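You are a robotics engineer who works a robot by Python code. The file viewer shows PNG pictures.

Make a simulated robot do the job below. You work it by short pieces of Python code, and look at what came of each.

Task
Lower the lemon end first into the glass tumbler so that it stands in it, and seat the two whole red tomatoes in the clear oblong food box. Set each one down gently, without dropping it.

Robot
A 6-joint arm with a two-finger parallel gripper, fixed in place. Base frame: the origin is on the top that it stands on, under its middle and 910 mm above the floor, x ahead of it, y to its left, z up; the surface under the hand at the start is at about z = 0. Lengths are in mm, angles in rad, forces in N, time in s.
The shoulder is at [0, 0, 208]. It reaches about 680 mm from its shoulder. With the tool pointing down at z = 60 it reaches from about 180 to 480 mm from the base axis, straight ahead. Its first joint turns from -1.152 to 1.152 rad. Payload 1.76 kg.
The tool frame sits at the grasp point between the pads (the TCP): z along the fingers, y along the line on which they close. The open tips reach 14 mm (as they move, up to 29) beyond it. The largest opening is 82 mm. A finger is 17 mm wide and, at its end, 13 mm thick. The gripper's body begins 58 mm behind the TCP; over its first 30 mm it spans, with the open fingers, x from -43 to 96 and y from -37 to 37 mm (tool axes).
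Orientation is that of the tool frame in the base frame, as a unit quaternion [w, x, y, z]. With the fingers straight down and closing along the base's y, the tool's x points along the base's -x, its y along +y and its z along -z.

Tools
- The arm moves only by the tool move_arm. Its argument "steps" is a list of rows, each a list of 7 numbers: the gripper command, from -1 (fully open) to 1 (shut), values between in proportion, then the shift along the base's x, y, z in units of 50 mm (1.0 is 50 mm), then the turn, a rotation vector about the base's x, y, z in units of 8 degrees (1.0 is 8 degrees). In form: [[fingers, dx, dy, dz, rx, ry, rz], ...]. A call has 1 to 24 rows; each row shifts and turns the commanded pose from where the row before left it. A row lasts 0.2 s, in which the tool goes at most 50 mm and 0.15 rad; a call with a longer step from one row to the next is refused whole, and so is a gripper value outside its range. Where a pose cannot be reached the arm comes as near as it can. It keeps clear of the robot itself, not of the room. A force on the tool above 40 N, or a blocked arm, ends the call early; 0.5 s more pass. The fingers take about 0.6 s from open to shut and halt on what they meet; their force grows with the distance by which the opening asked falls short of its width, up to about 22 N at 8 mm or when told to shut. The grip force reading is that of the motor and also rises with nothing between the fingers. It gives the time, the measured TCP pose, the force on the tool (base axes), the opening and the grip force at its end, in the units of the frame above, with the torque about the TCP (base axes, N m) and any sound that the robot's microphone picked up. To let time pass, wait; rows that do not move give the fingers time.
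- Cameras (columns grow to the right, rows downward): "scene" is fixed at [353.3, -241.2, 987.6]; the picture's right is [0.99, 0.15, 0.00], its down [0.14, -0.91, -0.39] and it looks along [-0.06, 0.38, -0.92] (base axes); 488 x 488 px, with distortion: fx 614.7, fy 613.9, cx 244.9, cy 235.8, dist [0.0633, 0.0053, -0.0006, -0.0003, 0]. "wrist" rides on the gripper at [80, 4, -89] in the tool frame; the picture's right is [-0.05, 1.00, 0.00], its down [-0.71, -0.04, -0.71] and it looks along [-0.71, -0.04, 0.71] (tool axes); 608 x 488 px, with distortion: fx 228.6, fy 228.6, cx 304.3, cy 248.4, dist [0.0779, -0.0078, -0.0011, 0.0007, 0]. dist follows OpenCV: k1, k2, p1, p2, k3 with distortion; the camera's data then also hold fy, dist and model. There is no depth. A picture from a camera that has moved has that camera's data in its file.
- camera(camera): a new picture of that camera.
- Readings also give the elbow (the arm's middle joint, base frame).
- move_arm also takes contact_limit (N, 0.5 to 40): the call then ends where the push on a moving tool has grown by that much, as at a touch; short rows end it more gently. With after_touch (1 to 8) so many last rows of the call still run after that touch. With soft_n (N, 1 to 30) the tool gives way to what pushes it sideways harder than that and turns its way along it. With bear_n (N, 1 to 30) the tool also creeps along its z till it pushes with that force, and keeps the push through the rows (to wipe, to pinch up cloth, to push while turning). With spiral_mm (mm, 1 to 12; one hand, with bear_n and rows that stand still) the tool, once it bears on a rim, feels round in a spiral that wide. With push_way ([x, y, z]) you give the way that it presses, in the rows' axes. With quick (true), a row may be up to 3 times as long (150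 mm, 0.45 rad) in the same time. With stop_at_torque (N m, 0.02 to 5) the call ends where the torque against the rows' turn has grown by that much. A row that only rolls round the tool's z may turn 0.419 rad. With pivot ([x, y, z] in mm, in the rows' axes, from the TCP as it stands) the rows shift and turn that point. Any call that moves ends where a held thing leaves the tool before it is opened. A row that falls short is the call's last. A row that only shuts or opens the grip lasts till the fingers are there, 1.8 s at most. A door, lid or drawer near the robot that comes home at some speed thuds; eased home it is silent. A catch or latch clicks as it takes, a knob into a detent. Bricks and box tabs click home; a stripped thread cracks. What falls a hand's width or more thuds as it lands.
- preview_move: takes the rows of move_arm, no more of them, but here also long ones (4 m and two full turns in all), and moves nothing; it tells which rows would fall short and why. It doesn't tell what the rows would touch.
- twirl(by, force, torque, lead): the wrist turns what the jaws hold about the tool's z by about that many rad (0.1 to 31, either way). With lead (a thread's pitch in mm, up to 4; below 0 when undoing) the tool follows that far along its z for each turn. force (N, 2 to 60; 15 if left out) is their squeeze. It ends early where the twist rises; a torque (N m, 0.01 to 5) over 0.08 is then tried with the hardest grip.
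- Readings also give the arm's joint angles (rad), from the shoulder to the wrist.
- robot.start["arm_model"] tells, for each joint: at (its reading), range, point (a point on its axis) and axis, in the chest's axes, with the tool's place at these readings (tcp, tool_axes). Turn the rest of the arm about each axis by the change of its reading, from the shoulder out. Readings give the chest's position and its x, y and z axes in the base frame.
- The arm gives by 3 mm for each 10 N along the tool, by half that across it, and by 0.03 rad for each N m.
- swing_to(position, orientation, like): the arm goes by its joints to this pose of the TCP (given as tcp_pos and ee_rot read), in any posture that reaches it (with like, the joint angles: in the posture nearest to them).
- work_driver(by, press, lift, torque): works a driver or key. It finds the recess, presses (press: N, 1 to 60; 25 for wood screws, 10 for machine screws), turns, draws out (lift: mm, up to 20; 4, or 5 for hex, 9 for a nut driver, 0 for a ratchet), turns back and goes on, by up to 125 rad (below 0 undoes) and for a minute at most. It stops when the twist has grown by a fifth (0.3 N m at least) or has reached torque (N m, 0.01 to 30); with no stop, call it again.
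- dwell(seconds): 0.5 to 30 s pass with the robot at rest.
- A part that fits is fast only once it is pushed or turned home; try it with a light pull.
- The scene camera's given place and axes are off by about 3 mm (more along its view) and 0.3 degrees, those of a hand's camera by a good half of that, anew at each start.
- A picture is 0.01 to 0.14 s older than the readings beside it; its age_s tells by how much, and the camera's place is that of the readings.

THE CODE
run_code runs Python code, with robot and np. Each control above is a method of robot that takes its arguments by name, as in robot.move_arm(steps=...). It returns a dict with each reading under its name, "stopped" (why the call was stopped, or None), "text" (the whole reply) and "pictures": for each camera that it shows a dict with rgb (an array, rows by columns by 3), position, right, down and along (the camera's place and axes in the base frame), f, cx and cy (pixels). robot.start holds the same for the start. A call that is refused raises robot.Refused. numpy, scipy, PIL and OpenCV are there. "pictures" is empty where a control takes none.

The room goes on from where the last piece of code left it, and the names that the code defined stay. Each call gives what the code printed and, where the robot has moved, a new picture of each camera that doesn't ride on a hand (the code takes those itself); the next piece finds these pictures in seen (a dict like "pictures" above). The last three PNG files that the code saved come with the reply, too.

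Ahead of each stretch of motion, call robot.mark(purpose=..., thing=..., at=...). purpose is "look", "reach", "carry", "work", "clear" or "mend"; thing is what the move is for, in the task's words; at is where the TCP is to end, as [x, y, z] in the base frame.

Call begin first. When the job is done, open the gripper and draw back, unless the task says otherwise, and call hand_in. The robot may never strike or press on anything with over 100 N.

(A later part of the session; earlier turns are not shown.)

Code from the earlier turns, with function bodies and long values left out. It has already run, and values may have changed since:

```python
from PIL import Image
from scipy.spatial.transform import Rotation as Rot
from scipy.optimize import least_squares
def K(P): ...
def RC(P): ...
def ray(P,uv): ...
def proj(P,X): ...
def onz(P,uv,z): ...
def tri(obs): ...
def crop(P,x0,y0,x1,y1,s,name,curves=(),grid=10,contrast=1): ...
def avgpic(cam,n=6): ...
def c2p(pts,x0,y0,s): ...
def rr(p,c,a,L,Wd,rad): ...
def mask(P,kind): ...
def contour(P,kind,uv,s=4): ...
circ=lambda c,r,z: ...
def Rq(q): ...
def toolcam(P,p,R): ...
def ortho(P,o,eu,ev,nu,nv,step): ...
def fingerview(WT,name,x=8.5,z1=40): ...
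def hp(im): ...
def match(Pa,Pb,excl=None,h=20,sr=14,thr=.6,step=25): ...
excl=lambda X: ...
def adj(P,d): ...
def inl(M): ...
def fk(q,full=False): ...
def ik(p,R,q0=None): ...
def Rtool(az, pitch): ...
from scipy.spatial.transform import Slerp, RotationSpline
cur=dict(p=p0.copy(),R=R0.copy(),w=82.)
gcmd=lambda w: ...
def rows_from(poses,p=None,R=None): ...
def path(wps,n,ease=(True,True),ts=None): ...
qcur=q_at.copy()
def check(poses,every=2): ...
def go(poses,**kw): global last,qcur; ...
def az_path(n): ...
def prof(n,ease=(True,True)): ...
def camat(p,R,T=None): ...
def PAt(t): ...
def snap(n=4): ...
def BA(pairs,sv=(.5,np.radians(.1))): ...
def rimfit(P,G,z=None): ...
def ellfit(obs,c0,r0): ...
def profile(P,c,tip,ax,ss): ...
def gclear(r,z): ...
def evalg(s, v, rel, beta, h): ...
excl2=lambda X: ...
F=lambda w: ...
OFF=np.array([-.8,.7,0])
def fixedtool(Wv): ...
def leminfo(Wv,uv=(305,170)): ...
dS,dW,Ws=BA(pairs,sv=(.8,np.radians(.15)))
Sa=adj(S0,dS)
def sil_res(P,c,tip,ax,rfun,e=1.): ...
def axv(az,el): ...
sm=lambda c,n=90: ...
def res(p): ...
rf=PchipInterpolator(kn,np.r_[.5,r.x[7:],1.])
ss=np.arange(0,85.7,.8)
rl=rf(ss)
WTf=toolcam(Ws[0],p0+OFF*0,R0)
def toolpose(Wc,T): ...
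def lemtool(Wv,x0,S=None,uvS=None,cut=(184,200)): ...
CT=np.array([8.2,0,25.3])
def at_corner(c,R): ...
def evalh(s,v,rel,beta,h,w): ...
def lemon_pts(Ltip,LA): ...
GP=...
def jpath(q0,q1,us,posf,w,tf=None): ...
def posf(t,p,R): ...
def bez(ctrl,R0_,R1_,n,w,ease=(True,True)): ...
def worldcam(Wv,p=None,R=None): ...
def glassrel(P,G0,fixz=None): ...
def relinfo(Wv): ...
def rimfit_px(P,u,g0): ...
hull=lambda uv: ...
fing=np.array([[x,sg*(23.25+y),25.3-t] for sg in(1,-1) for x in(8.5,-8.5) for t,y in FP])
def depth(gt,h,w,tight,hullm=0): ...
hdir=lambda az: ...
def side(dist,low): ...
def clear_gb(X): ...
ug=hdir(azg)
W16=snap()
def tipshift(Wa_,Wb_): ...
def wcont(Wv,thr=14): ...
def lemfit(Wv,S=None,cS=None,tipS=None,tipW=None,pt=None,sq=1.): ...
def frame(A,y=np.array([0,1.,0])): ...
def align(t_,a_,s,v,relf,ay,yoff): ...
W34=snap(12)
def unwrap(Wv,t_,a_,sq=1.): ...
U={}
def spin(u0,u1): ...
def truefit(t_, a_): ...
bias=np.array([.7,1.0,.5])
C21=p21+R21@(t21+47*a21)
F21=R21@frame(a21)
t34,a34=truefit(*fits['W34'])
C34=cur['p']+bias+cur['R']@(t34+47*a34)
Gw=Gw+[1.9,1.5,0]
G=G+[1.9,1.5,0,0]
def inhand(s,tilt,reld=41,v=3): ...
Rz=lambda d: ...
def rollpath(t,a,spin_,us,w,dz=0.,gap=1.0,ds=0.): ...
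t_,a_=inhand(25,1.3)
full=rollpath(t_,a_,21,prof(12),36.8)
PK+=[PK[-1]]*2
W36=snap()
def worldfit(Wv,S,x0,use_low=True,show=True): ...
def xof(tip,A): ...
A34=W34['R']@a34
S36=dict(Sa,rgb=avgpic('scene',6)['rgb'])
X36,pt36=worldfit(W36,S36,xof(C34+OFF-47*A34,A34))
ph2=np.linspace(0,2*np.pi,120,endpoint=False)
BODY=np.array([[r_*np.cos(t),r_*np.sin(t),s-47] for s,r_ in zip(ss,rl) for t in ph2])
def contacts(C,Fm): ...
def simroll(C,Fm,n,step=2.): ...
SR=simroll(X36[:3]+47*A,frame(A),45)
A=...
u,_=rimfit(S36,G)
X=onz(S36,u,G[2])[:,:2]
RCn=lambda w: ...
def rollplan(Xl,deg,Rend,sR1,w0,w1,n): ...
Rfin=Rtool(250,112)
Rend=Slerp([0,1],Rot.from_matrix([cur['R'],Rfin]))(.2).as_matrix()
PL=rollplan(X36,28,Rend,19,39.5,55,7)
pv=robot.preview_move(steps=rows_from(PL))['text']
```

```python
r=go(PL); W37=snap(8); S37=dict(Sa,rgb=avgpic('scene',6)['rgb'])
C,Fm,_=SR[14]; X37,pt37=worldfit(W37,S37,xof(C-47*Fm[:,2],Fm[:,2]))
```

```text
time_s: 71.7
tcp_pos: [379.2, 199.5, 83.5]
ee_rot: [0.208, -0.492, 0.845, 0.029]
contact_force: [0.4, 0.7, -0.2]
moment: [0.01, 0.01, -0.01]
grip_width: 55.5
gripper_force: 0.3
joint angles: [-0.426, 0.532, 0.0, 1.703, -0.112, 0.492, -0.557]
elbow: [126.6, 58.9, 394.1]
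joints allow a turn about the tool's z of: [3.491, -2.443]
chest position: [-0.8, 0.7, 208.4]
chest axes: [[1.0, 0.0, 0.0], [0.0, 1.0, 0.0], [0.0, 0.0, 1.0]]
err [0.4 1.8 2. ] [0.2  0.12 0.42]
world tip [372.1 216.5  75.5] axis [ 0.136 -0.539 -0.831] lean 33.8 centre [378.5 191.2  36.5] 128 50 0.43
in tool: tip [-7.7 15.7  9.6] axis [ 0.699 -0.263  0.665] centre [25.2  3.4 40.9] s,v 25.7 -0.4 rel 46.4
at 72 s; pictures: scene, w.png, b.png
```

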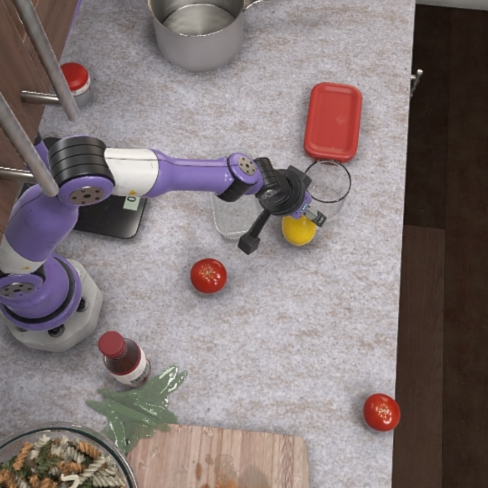

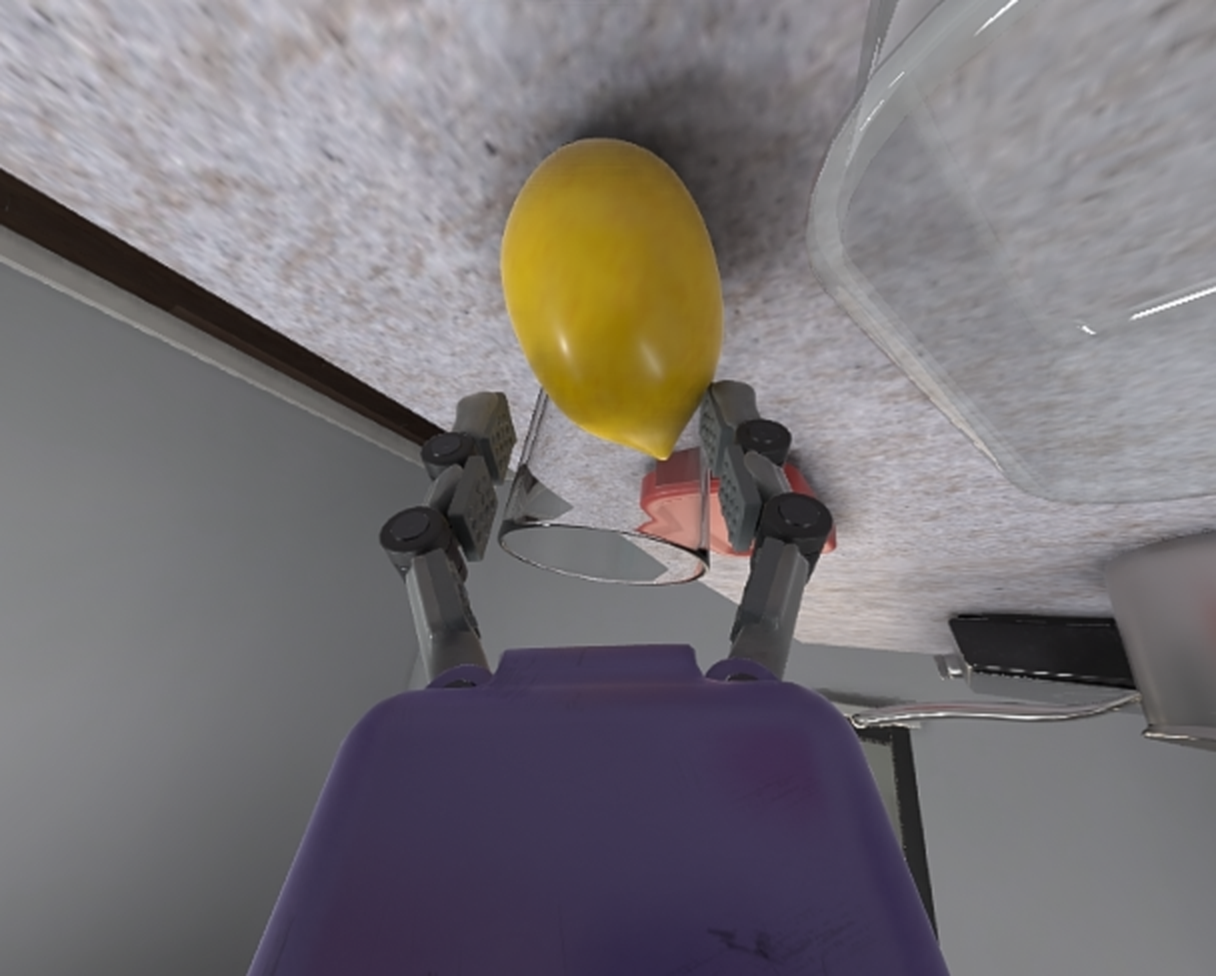

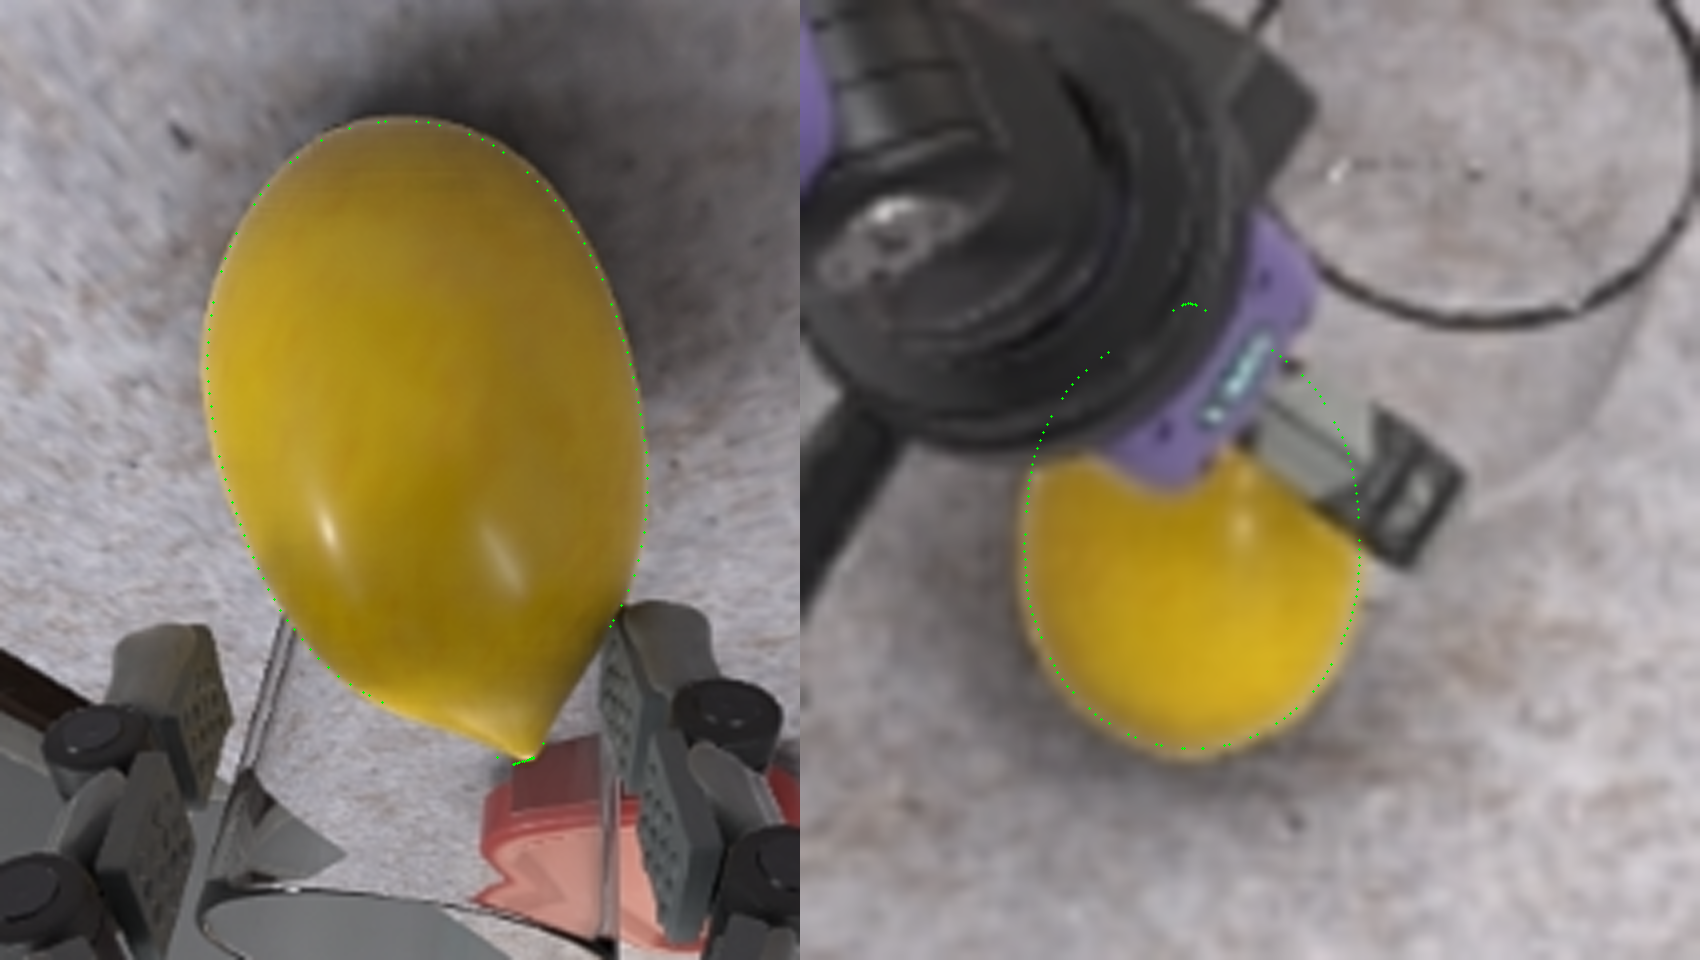

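```python
def spinof(Wv,X,pt):
    Rt=Wv['R']; t,a=Rt.T@(X[:3]-pt),Rt.T@axv(*X[3:]); u=unwrap(Wv,t,a); print('spin vs W5',spin(U['W5'],u),'vs W34(+21)',spin(U['W34'],u)); return u
U['W37']=spinof(W37,X37,pt37); bias=np.array([.5,1.3,1.2])
A=axv(*X37[3:]); print(contacts(X37[:3]+47*A,frame(A))[2],[round(t[2],1) for t in simroll(X37[:3]+47*A,frame(A),35)[::3]])
Rend=Slerp([0,1],Rot.from_matrix([cur['R'],Rfin]))(.35).as_matrix()
PL=rollplan(X37,30,Rend,26,55.5,60,7); pv=robot.preview_move(steps=rows_from(PL))['text']; print(pv,np.round(PL[-1][0]-cur['p'],1))
if 'every row' in pv:
    r=go(PL); W38=snap(8); S38=dict(Sa,rgb=avgpic('scene',6)['rgb'])
    C,Fm,_=simroll(X37[:3]+47*A,frame(A),16)[-1]; X38,pt38=worldfit(W38,S38,xof(C-47*Fm[:,2],Fm[:,2])); U['W38']=spinof(W38,X38,pt38)
```

```text
spin vs W5 (np.float64(28.8), np.float64(-1.6), np.float64(0.33)) vs W34(+21) (np.float64(8.0), np.float64(-2.4), np.float64(0.38))
1.9752616660665907 [np.float64(-3.3), np.float64(-3.3), np.float64(-3.5), np.float64(-3.4), np.float64(-2.7), np.float64(-2.2), np.float64(-2.2), np.float64(-2.0), np.float64(-1.6), np.float64(-0.9), np.float64(0.1), np.float64(0.8)]
sR0 17.932657297285843 start offset [ 0.18888567 -1.2670149   1.85117862] tq -3.3339951996281276 -2.2277612428460185
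left gap 9.7 (16.1, 25.4) | left gap 9.4 (16.1, 25.4) | left gap 9.0 (16.0, 25.5) | left gap 8.8 (15.8, 25.9) | left gap 8.7 (15.5, 26.4) | left gap 8.8 (15.2, 26.9) | left gap 8.8 (15.0, 27.1) | 
every row is in reach [10.2 -7.2 -6.4]
time_s: 73.4
tcp_pos: [389.3, 190.8, 76.4]
ee_rot: [0.191, -0.519, 0.831, 0.059]
contact_force: [-0.6, 0.5, 0.7]
moment: [-0.01, -0.01, 0.01]
grip_width: 59.1
gripper_force: 0.2
joint angles: [-0.344, 0.604, 0.0, 1.607, -0.229, 0.565, -0.614]
elbow: [144.3, 50.3, 386.0]
joints allow a turn about the tool's z of: [3.491, -2.269]
chest position: [-0.8, 0.7, 208.4]
chest axes: [[1.0, 0.0, 0.0], [0.0, 1.0, 0.0], [0.0, 0.0, 1.0]]
err [0.3 0.3 1.3] [0.32 0.07 0.48]
world tip [381.7 212.9  70.4] axis [ 0.135 -0.619 -0.773] lean 39.3 centre [388.  183.8  34. ] 114 46 0.33
in tool: tip [-13.   17.2   9.5] axis [ 0.761 -0.324  0.563] centre [22.8  2.  35.9] s,v 30.6 -0.1 rel 53.5
spin vs W5 (np.float64(28.8), np.float64(-0.8), np.float64(0.25)) vs W34(+21) (np.float64(8.0), np.float64(-2.4), np.float64(0.25))
at 73 s; pictures: scene, w.png, b.png
```

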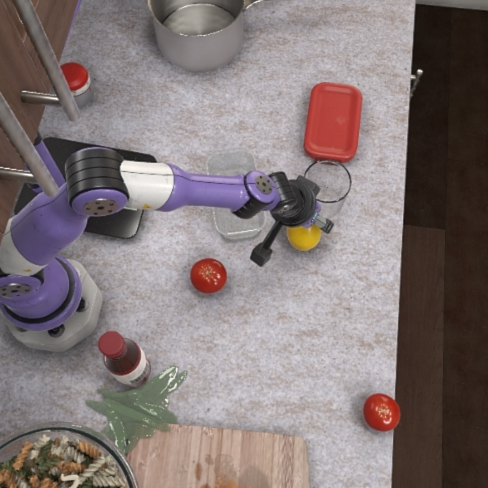

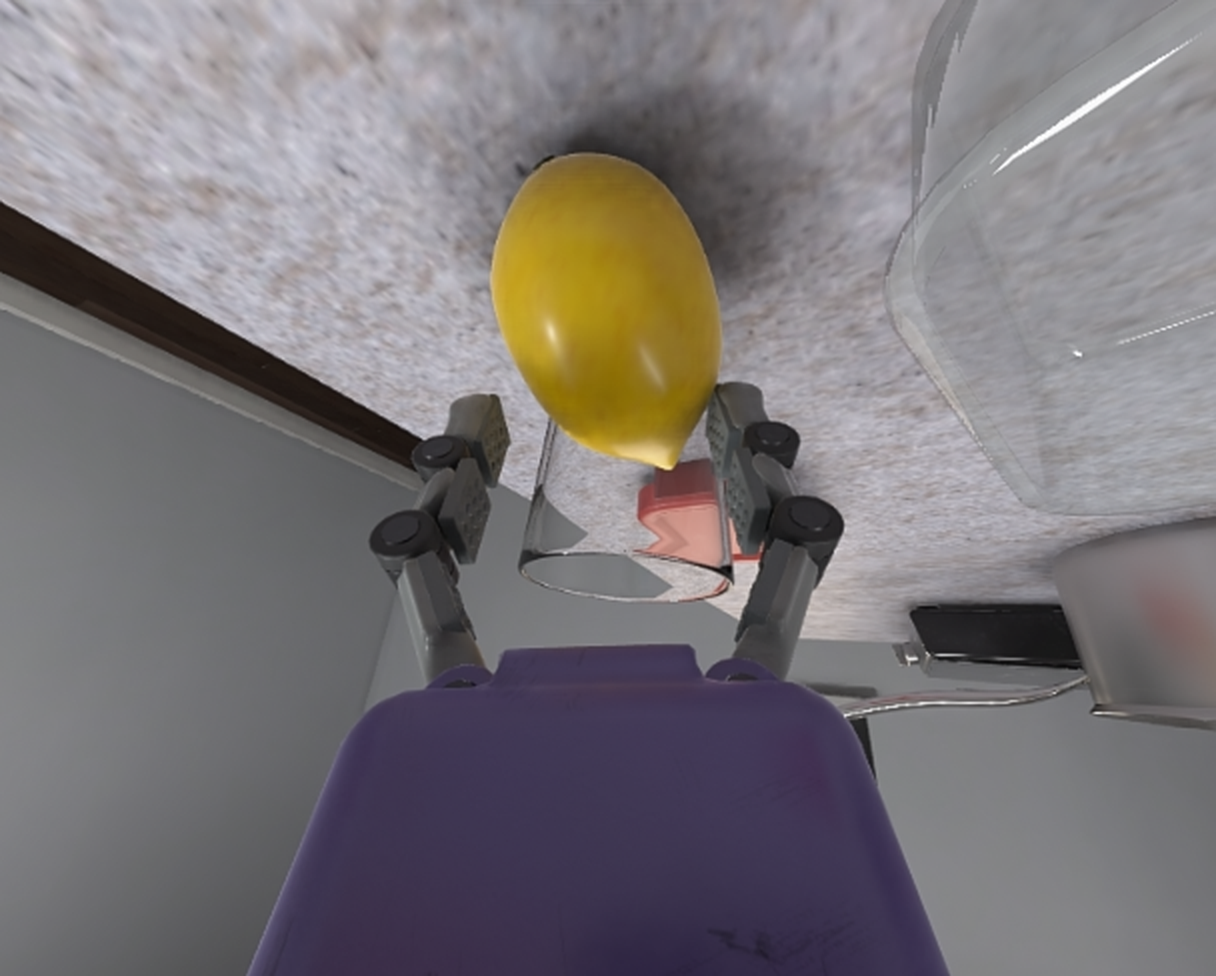

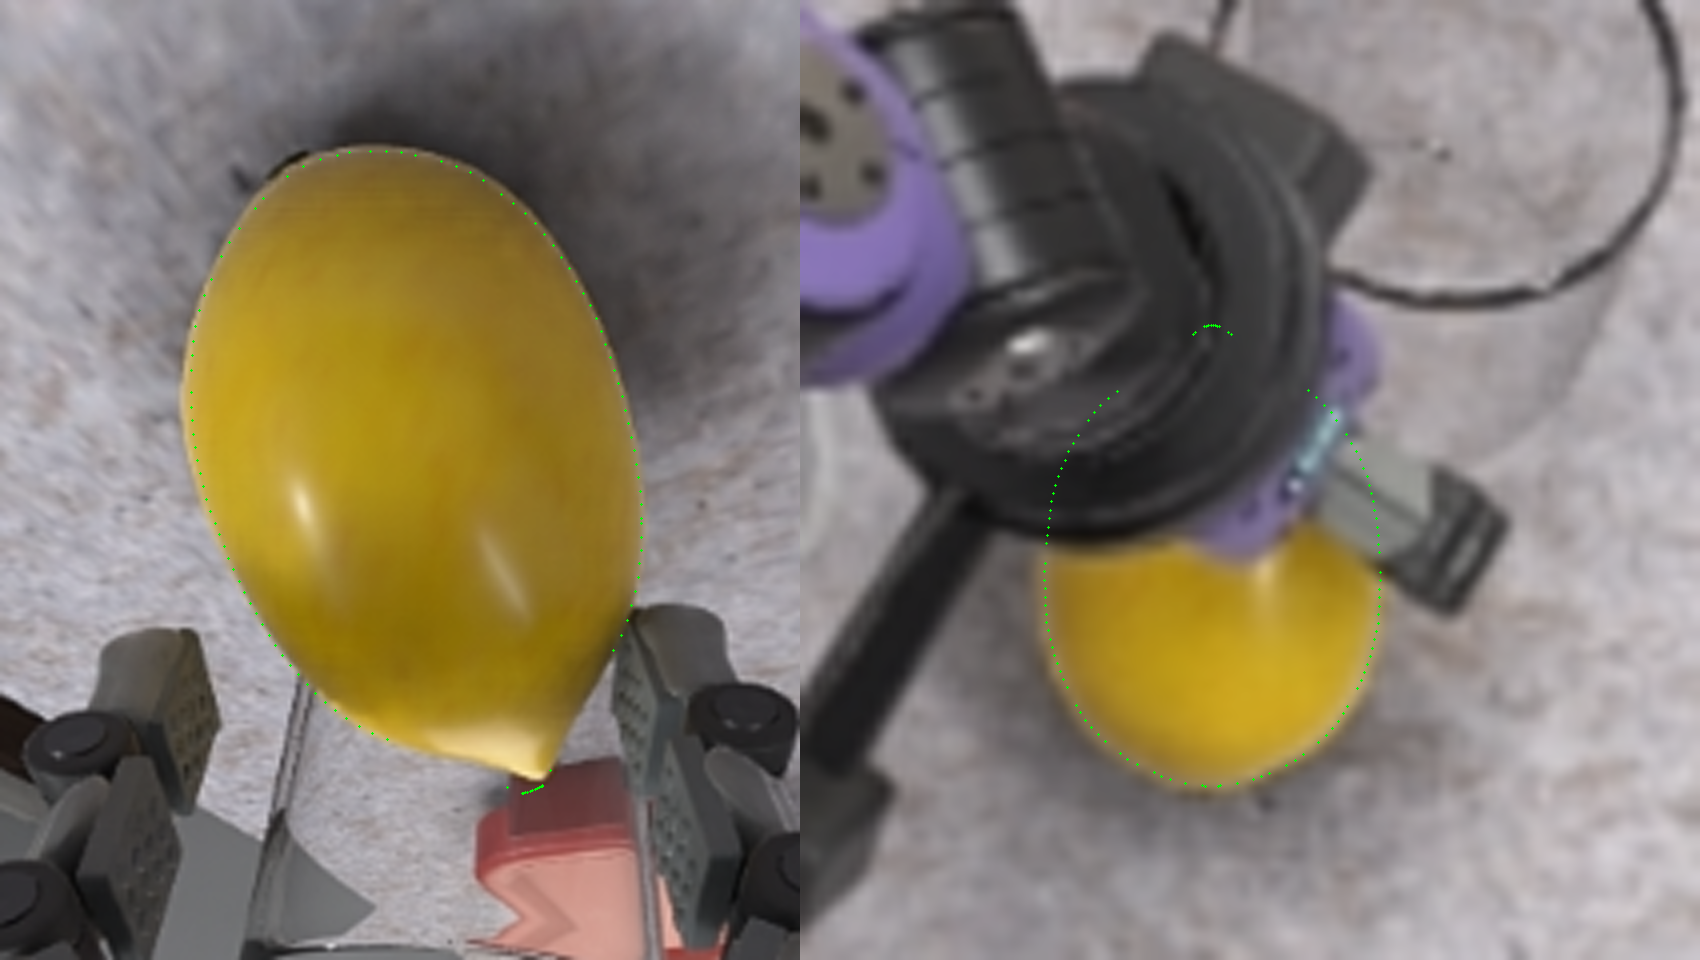

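```python
def cornermove(d,Rend,w,n):
    rc0=cur['p']+cur['R']@RCn(w); sl=Slerp([0,1],Rot.from_matrix([cur['R'],Rend]))
    out=[(rc0+np.array(d)*u-sl(u).as_matrix()@RCn(w),sl(u).as_matrix(),w) for u in prof(n)]
    print('corner',rc0+bias+OFF,[clear_gb(np.r_[fing+np.sign(fing)*[0,(w-46.5)/2,0],GP]@R.T+p+bias+OFF) for p,R,_ in out[-1:]]); return out
Rend=Slerp([0,1],Rot.from_matrix([cur['R'],Rtool(265,112)]))(.5).as_matrix()
PL=cornermove([9,-8,-13],Rend,60,7); pv=robot.preview_move(steps=rows_from(PL))['text']; print(pv)
if 'every row' in pv:
    robot.mark(purpose='mend',thing='lemon',at=[float(x) for x in PL[-1][0]])
    r=go(PL); W39=snap(8); S39=dict(Sa,rgb=avgpic('scene',6)['rgb'])
    A=np.array([.15,-.8,-.58]); X39,pt39=worldfit(W39,S39,xof(np.array([397,172,31.])-47*A,A))
```

```text
corner [364.74534616 205.85106183  49.8468005 ] [(15.9, 31.5)]
every row is in reach
time_s: 75.2
tcp_pos: [403.1, 189.1, 61.1]
ee_rot: [0.165, -0.595, 0.781, 0.094]
contact_force: [-0.4, 0.7, 0.1]
moment: [0.03, -0.02, -0.03]
grip_width: 58.7
gripper_force: 0.3
joint angles: [-0.265, 0.754, 0.0, 1.412, -0.389, 0.695, -0.744]
elbow: [170.2, 45.7, 359.6]
joints allow a turn about the tool's z of: [3.665, -2.269]
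chest position: [-0.8, 0.7, 208.4]
chest axes: [[1.0, 0.0, 0.0], [0.0, 1.0, 0.0], [0.0, 0.0, 1.0]]
err [1.6 1.8 0.4] [-0.    0.16  0.35]
world tip [397.8 217.5  57.2] axis [ 0.043 -0.858 -0.512] lean 59.2 centre [399.8 177.2  33.2] 112 43 0.52
in tool: tip [-22.9  12.7  12.5] axis [ 0.95  -0.251  0.187] centre [21.7  0.9 21.3] s,v 35.2 -6.5 rel 78.9
at 75 s; pictures: scene, w.png, b.png
```

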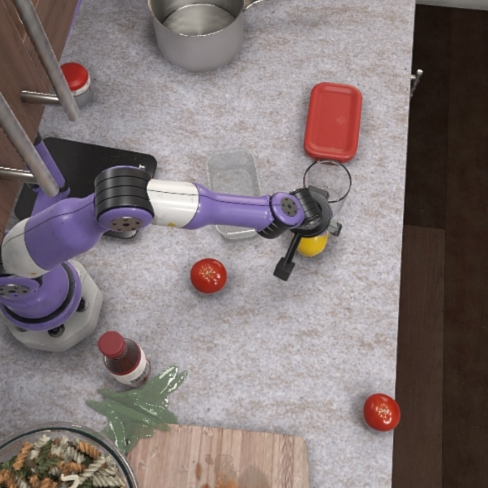

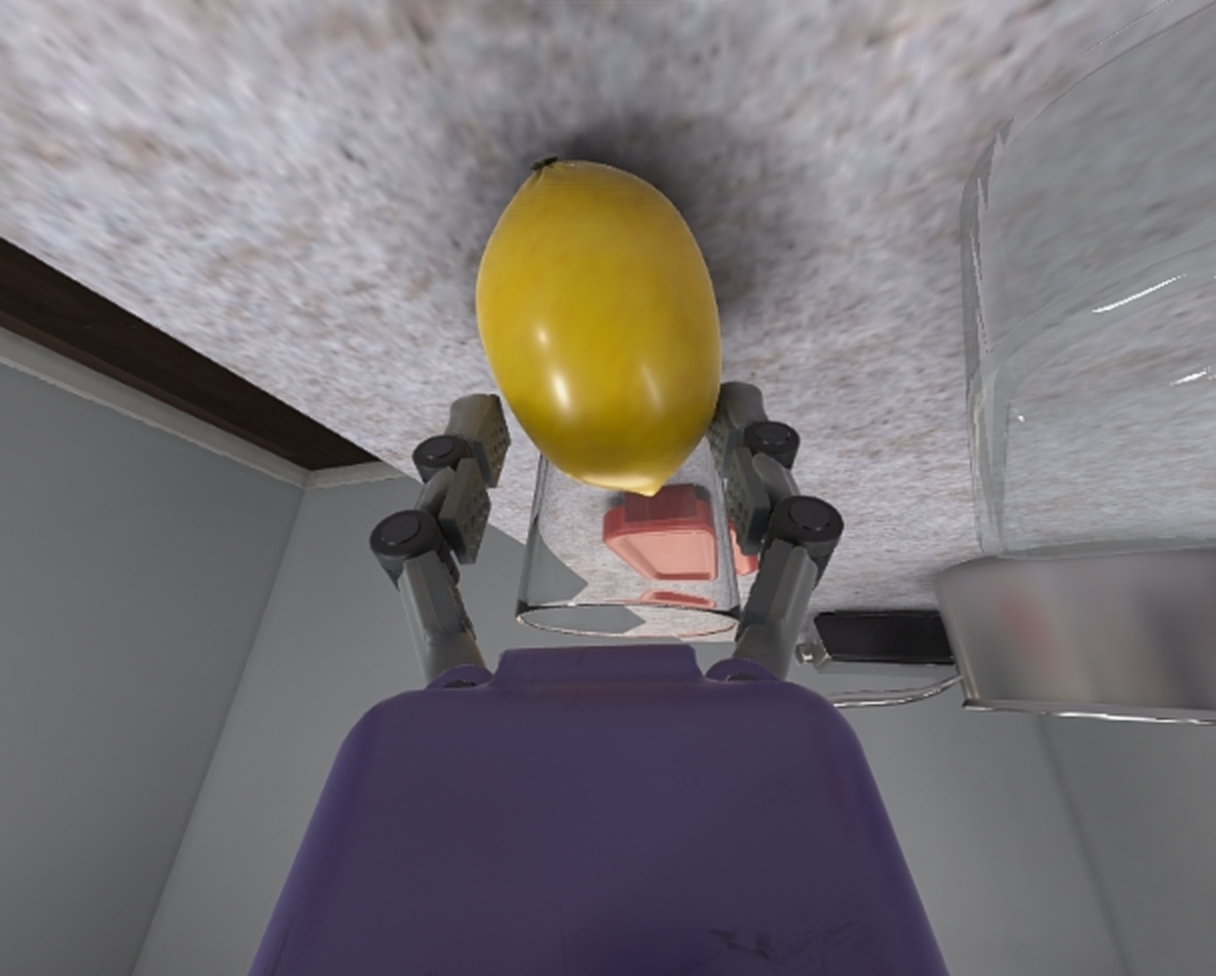

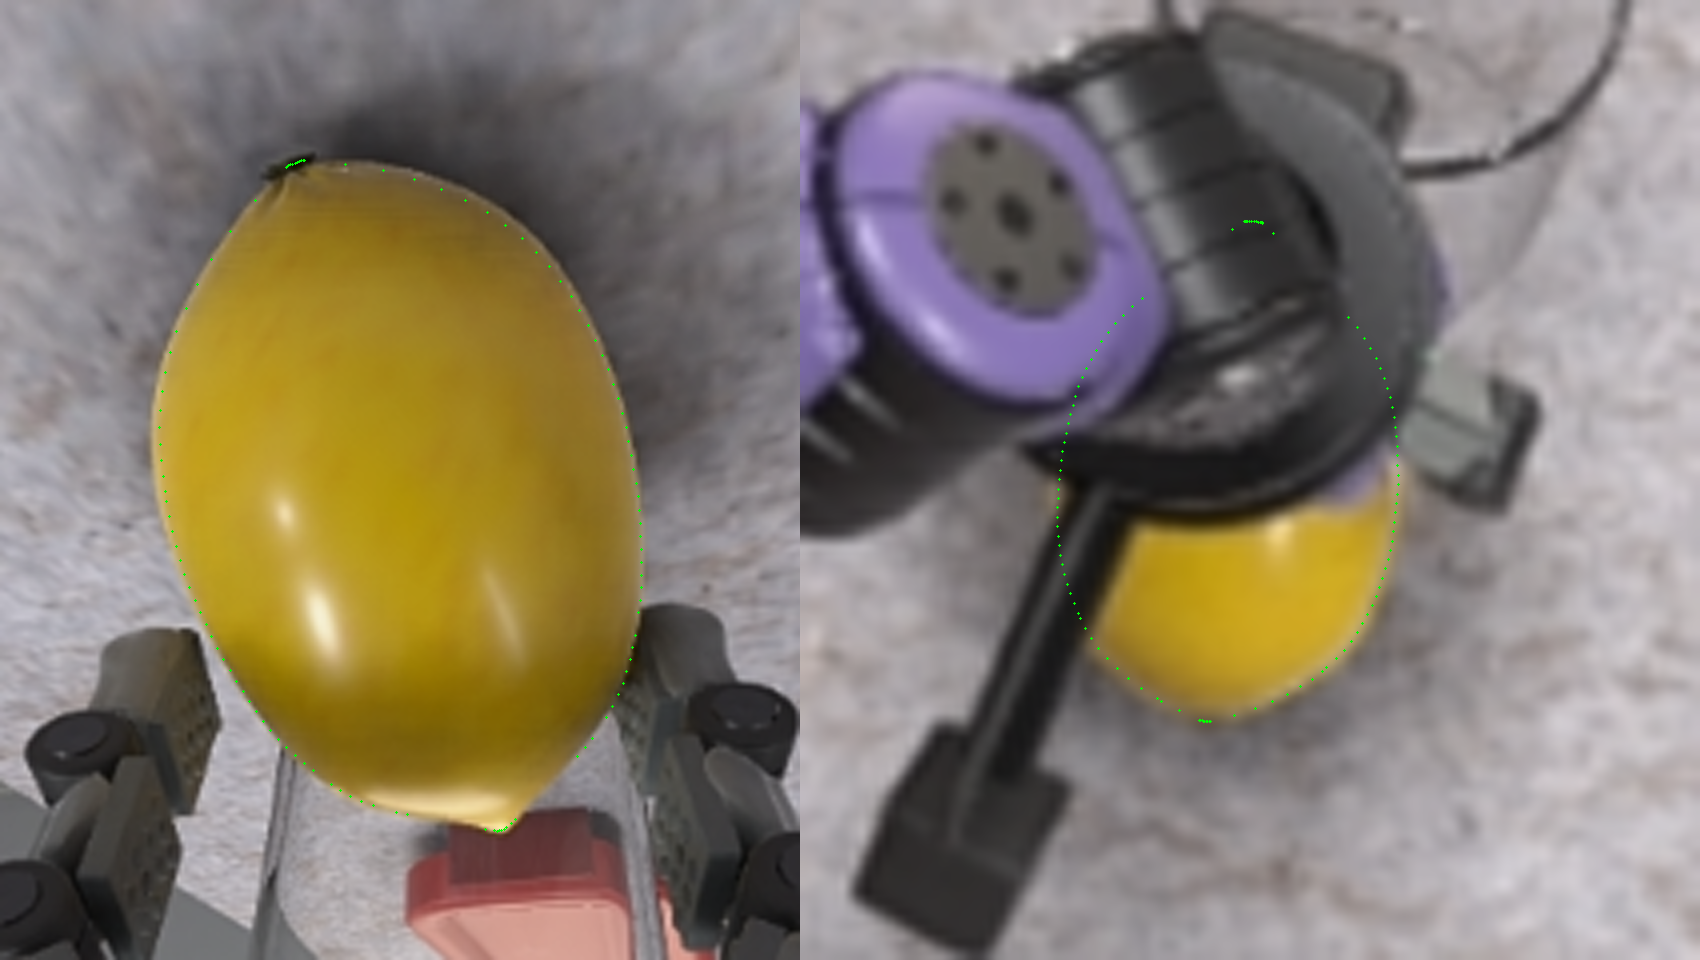

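```python
A=axv(*X39[3:]); Cw=X39[:3]+47*A; Rn=Rtool(268,122); PADC=np.array([0,0,15.5])
pn=cur['p']+(Cw-pt39)-Rn@PADC-1.5*Rn[:,1]
PM=path([(pn,Rn,64)],7); PM=[(p,R,63.5) for p,R,w in PM]; check(PM,3); pv=robot.preview_move(steps=rows_from(PM))['text']; print(pv,pn-cur['p'])
Lw=lemon_pts(X39[:3],A)-pt39+cur['p']
print([(round(((Lw-p)@R)[:,1].min(),1),round(((Lw-p)@R)[:,1].max(),1),round((GP@R.T+p)[:,2].min())) for p,R,w in PM])
if 'every row' in pv:
    robot.mark(purpose='mend',thing='lemon',at=[float(x) for x in pn])
    r=go(PM); W40=snap(8); S40=dict(Sa,rgb=avgpic('scene',6)['rgb']); X40,pt40=worldfit(W40,S40,X39)
```

```text
max step 5.00524177296969 0.06293418430628996
0 [401. 186.  60.] [-0.25  0.75  1.43 -0.41  0.68 -0.76] 0.0 [[170, 44, 360], [341, 87, 266], [374, 117, 239]] cam [368.  71.  97.]
3 [400. 175.  52.] [-0.14  0.82  1.38 -0.61  0.68 -0.85] 0.0 [[184, 27, 347], [356, 52, 249], [386, 86, 224]] cam [384.  54.  78.]
6 [400. 167.  46.] [-0.07  0.9   1.31 -0.76  0.7  -0.89] 0.0 [[196, 14, 332], [369, 27, 233], [396, 64, 211]] cam [395.  43.  63.]
every row is in reach [ -1.71584037 -20.20331974 -14.66945443]
[(np.float64(-27.8), np.float64(30.5), 30), (np.float64(-27.3), np.float64(30.8), 28), (np.float64(-26.8), np.float64(31.0), 26), (np.float64(-26.5), np.float64(30.9), 23), (np.float64(-26.6), np.float64(30.5), 21), (np.float64(-26.7), np.float64(30.1), 19), (np.float64(-26.9), np.float64(29.8), 18)]
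time_s: 76.8
tcp_pos: [400.7, 167.8, 45.9]
ee_rot: [0.198, -0.669, 0.691, 0.191]
contact_force: [0.0, 0.7, -0.2]
moment: [0.0, 0.0, 0.02]
grip_width: 63.7
gripper_force: 0.1
joint angles: [-0.075, 0.911, 0.0, 1.29, -0.77, 0.712, -0.883]
elbow: [197.0, 14.3, 330.2]
joints allow a turn about the tool's z of: [3.84, -2.094]
chest position: [-0.8, 0.7, 208.4]
chest axes: [[1.0, 0.0, 0.0], [0.0, 1.0, 0.0], [0.0, 0.0, 1.0]]
err [ 0.9  0.7 -0.1] [-0.08 -0.05  0.13]
world tip [396.8 216.4  55.1] axis [ 0.093 -0.856 -0.509] lean 59.4 centre [401.2 176.2  31.1] 126 38 0.47
in tool: tip [-45.4   6.6  17.8] axis [ 0.993 -0.12  -0.018] centre [ 1.3  0.9 16.9] s,v 53.8 -8.5 rel 91.1
at 77 s; pictures: scene, w.png, b.png
```

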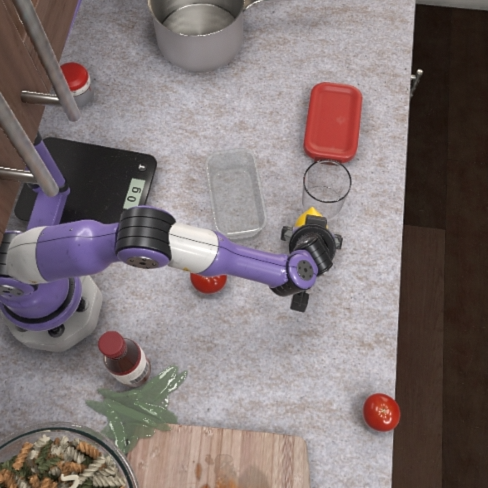

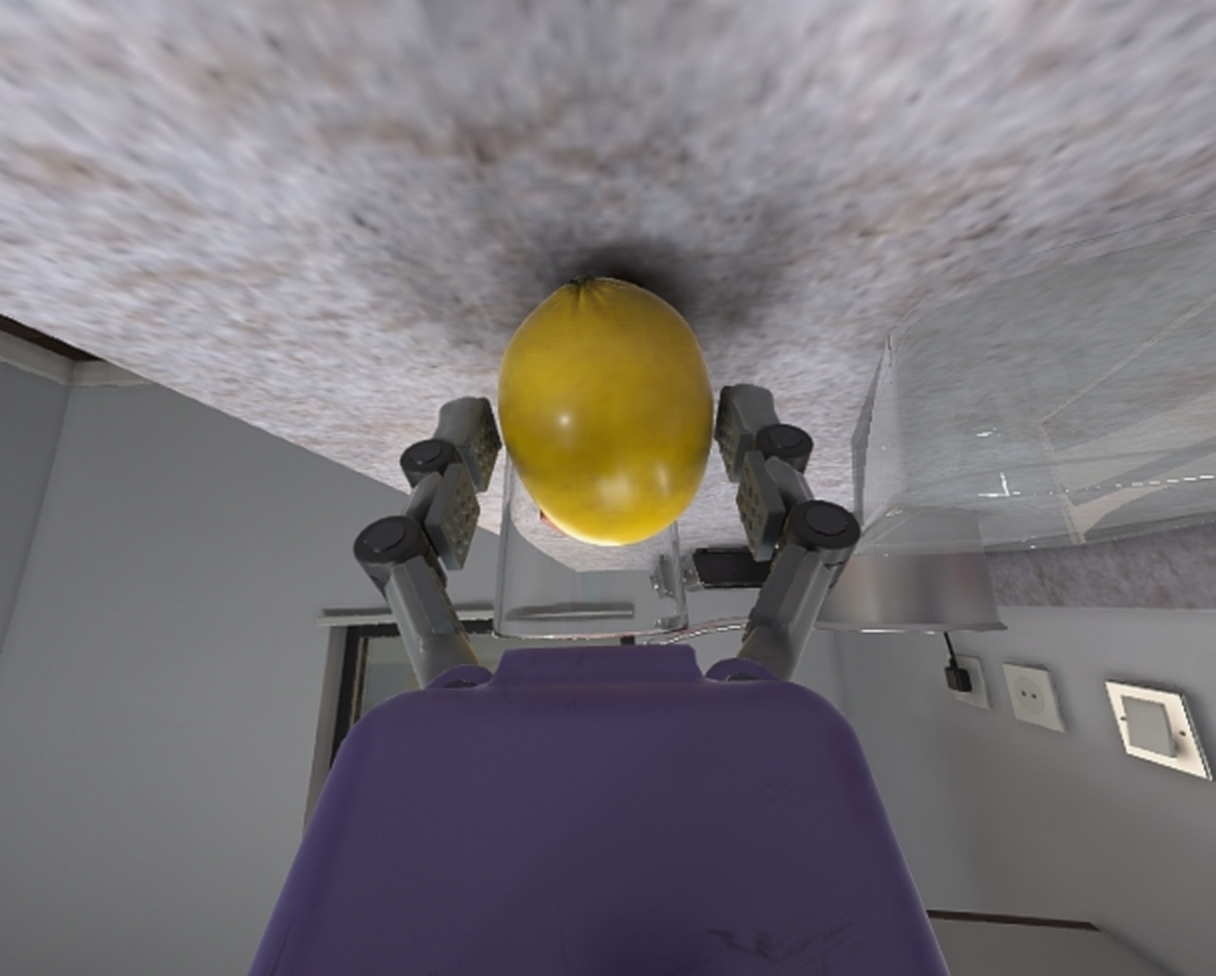

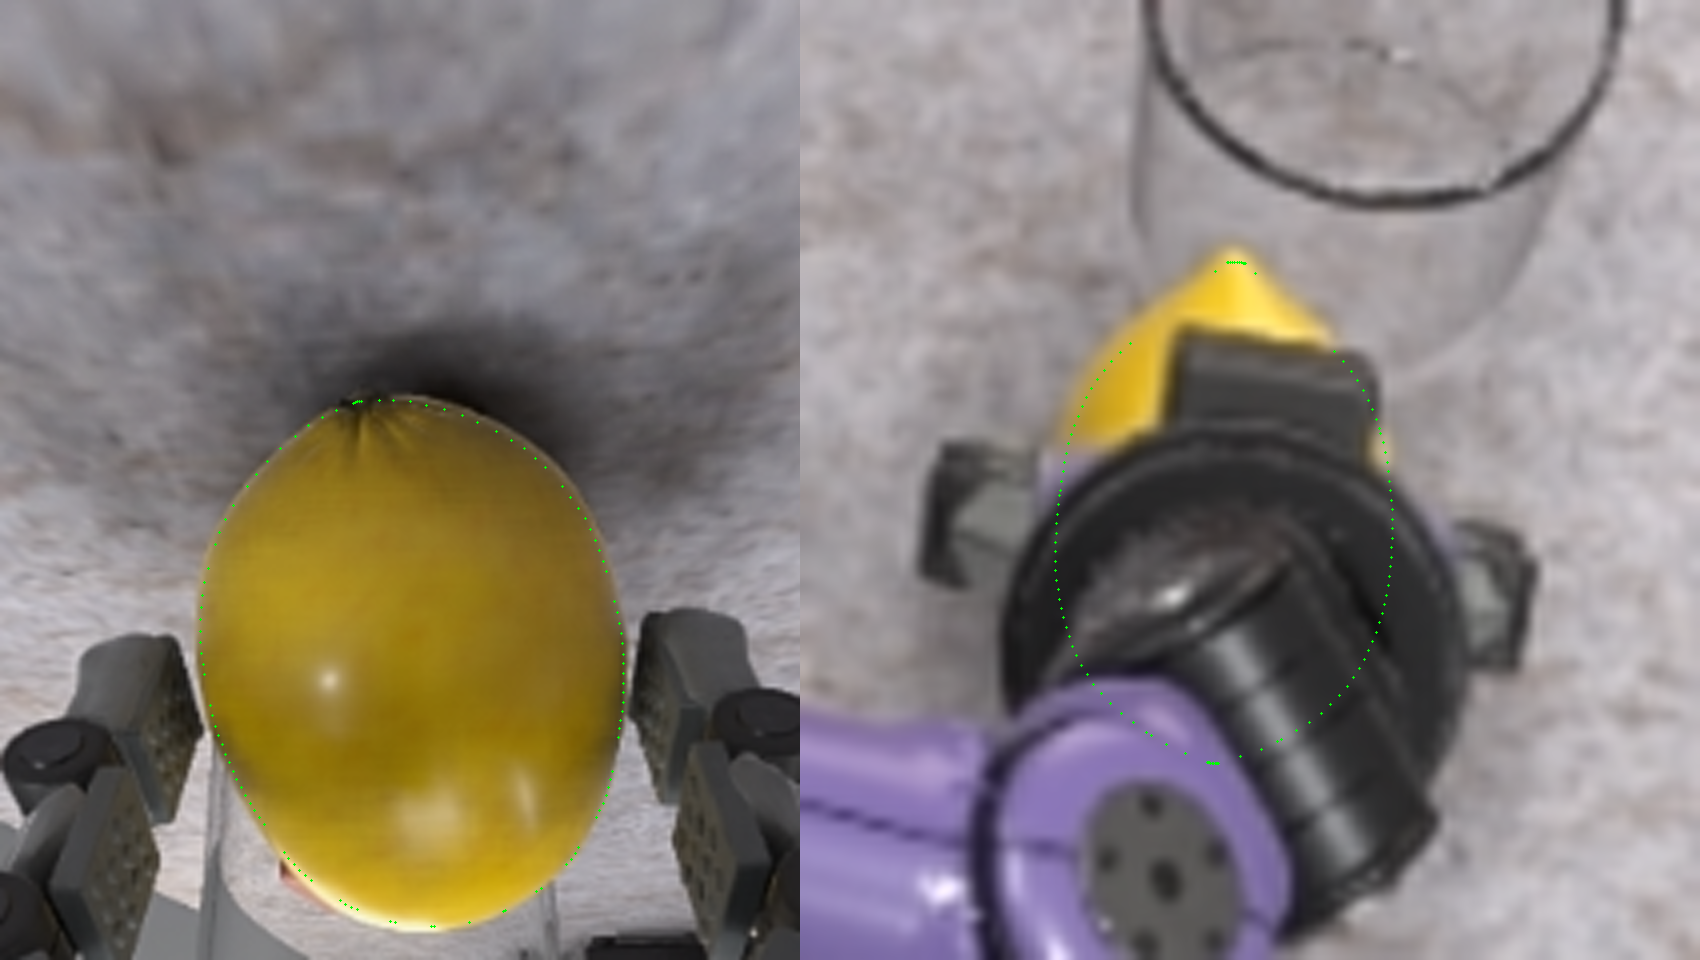

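```python
r=go([(cur['p']+.6*cur['R'][:,1],cur['R'],w) for w in (58,53,47.5,47.5)]); W41=snap(8); S41=dict(Sa,rgb=avgpic('scene',6)['rgb']); X41,pt41=worldfit(W41,S41,X40)
for az,Cx in ((268,[388,130]),(275,[380,130]),(280,[370,125]),(290,[360,120])):
    R=Rtool(az,88); q,e=ik(np.r_[Cx,28]-R@PADC,R,qcur); R2=Rtool(az,135); q2,e2=ik(np.r_[Cx,30]+18*hdir(az)-R2@[-8,0,25],R2,q); print(az,np.round(q,2),round(e,1),np.round(q2,2),round(e2,1))
for az in (345,355,365,375):
    R=Rtool(az,55); q,e=ik(Gw+[0,0,75]-R@[-8,0,25],R,np.array([-.6,.5,1.4,.3,.6,-2.6])); q2,e2=ik(Gw-[0,0,12]-R@[-8,0,25],R,q); print(az,np.round(q,2),round(e,1),np.round(q2,2),round(e2,1))
```

```text
time_s: 78.6
tcp_pos: [399.5, 168.3, 48.1]
ee_rot: [0.198, -0.669, 0.69, 0.192]
contact_force: [-1.1, -1.5, 0.5]
mean force: [-0.31, -0.79, 1.52]
moment: [0.01, 0.01, 0.04]
grip_width: 54.5
gripper_force: 18.0
joint angles: [-0.073, 0.902, 0.0, 1.3, -0.768, 0.71, -0.887]
elbow: [195.0, 12.0, 329.6]
joints allow a turn about the tool's z of: [3.84, -2.094]
chest position: [-0.8, 0.7, 208.4]
chest axes: [[1.0, 0.0, 0.0], [0.0, 1.0, 0.0], [0.0, 0.0, 1.0]]
err [0.3 1.2 2.1] [0.02 0.   0.23]
world tip [395.6 218.   55.2] axis [ 0.098 -0.868 -0.487] lean 60.8 centre [400.2 177.2  32.3] 90 40 0.56
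in tool: tip [-45.1   5.6  20.6] axis [ 0.991 -0.125 -0.045] centre [ 1.5 -0.3 18.5] s,v 53.3 -7.1 rel 92.6
268 [-0.35  0.82  1.29  0.06  1.04 -1.24] 0.0 [ 0.24  0.98  1.36 -1.06  0.66 -1.03] 0.0
275 [-0.36  0.79  1.36  0.06  1.   -1.36] 0.0 [ 0.24  1.06  1.21 -1.18  0.76 -0.99] 0.0
280 [-0.35  0.74  1.45  0.06  0.96 -1.44] 0.0 [ 0.25  1.11  1.12 -1.27  0.83 -0.96] 0.0
290 [-0.35  0.69  1.53  0.06  0.92 -1.62] 0.0 [ 0.24  1.22  0.9  -1.47  0.93 -0.86] 7.3
345 [-0.86  0.78  0.93  0.97  0.89 -2.95] 0.0 [-0.84  0.82  1.22  0.71  0.66 -2.61] 0.0
355 [-0.81  0.63  1.18  0.7   0.8  -2.88] 0.0 [-0.79  0.73  1.38  0.54  0.55 -2.66] 0.0
365 [-0.75  0.53  1.32  0.49  0.72 -2.91] 0.0 [-0.74  0.66  1.49  0.4   0.45 -2.77] 0.0
375 [-0.68  0.47  1.41  0.3   0.67 -2.98] 0.0 [-0.67  0.61  1.57  0.25  0.38 -2.9 ] 0.0
at 79 s; pictures: scene, w.png, b.png
```

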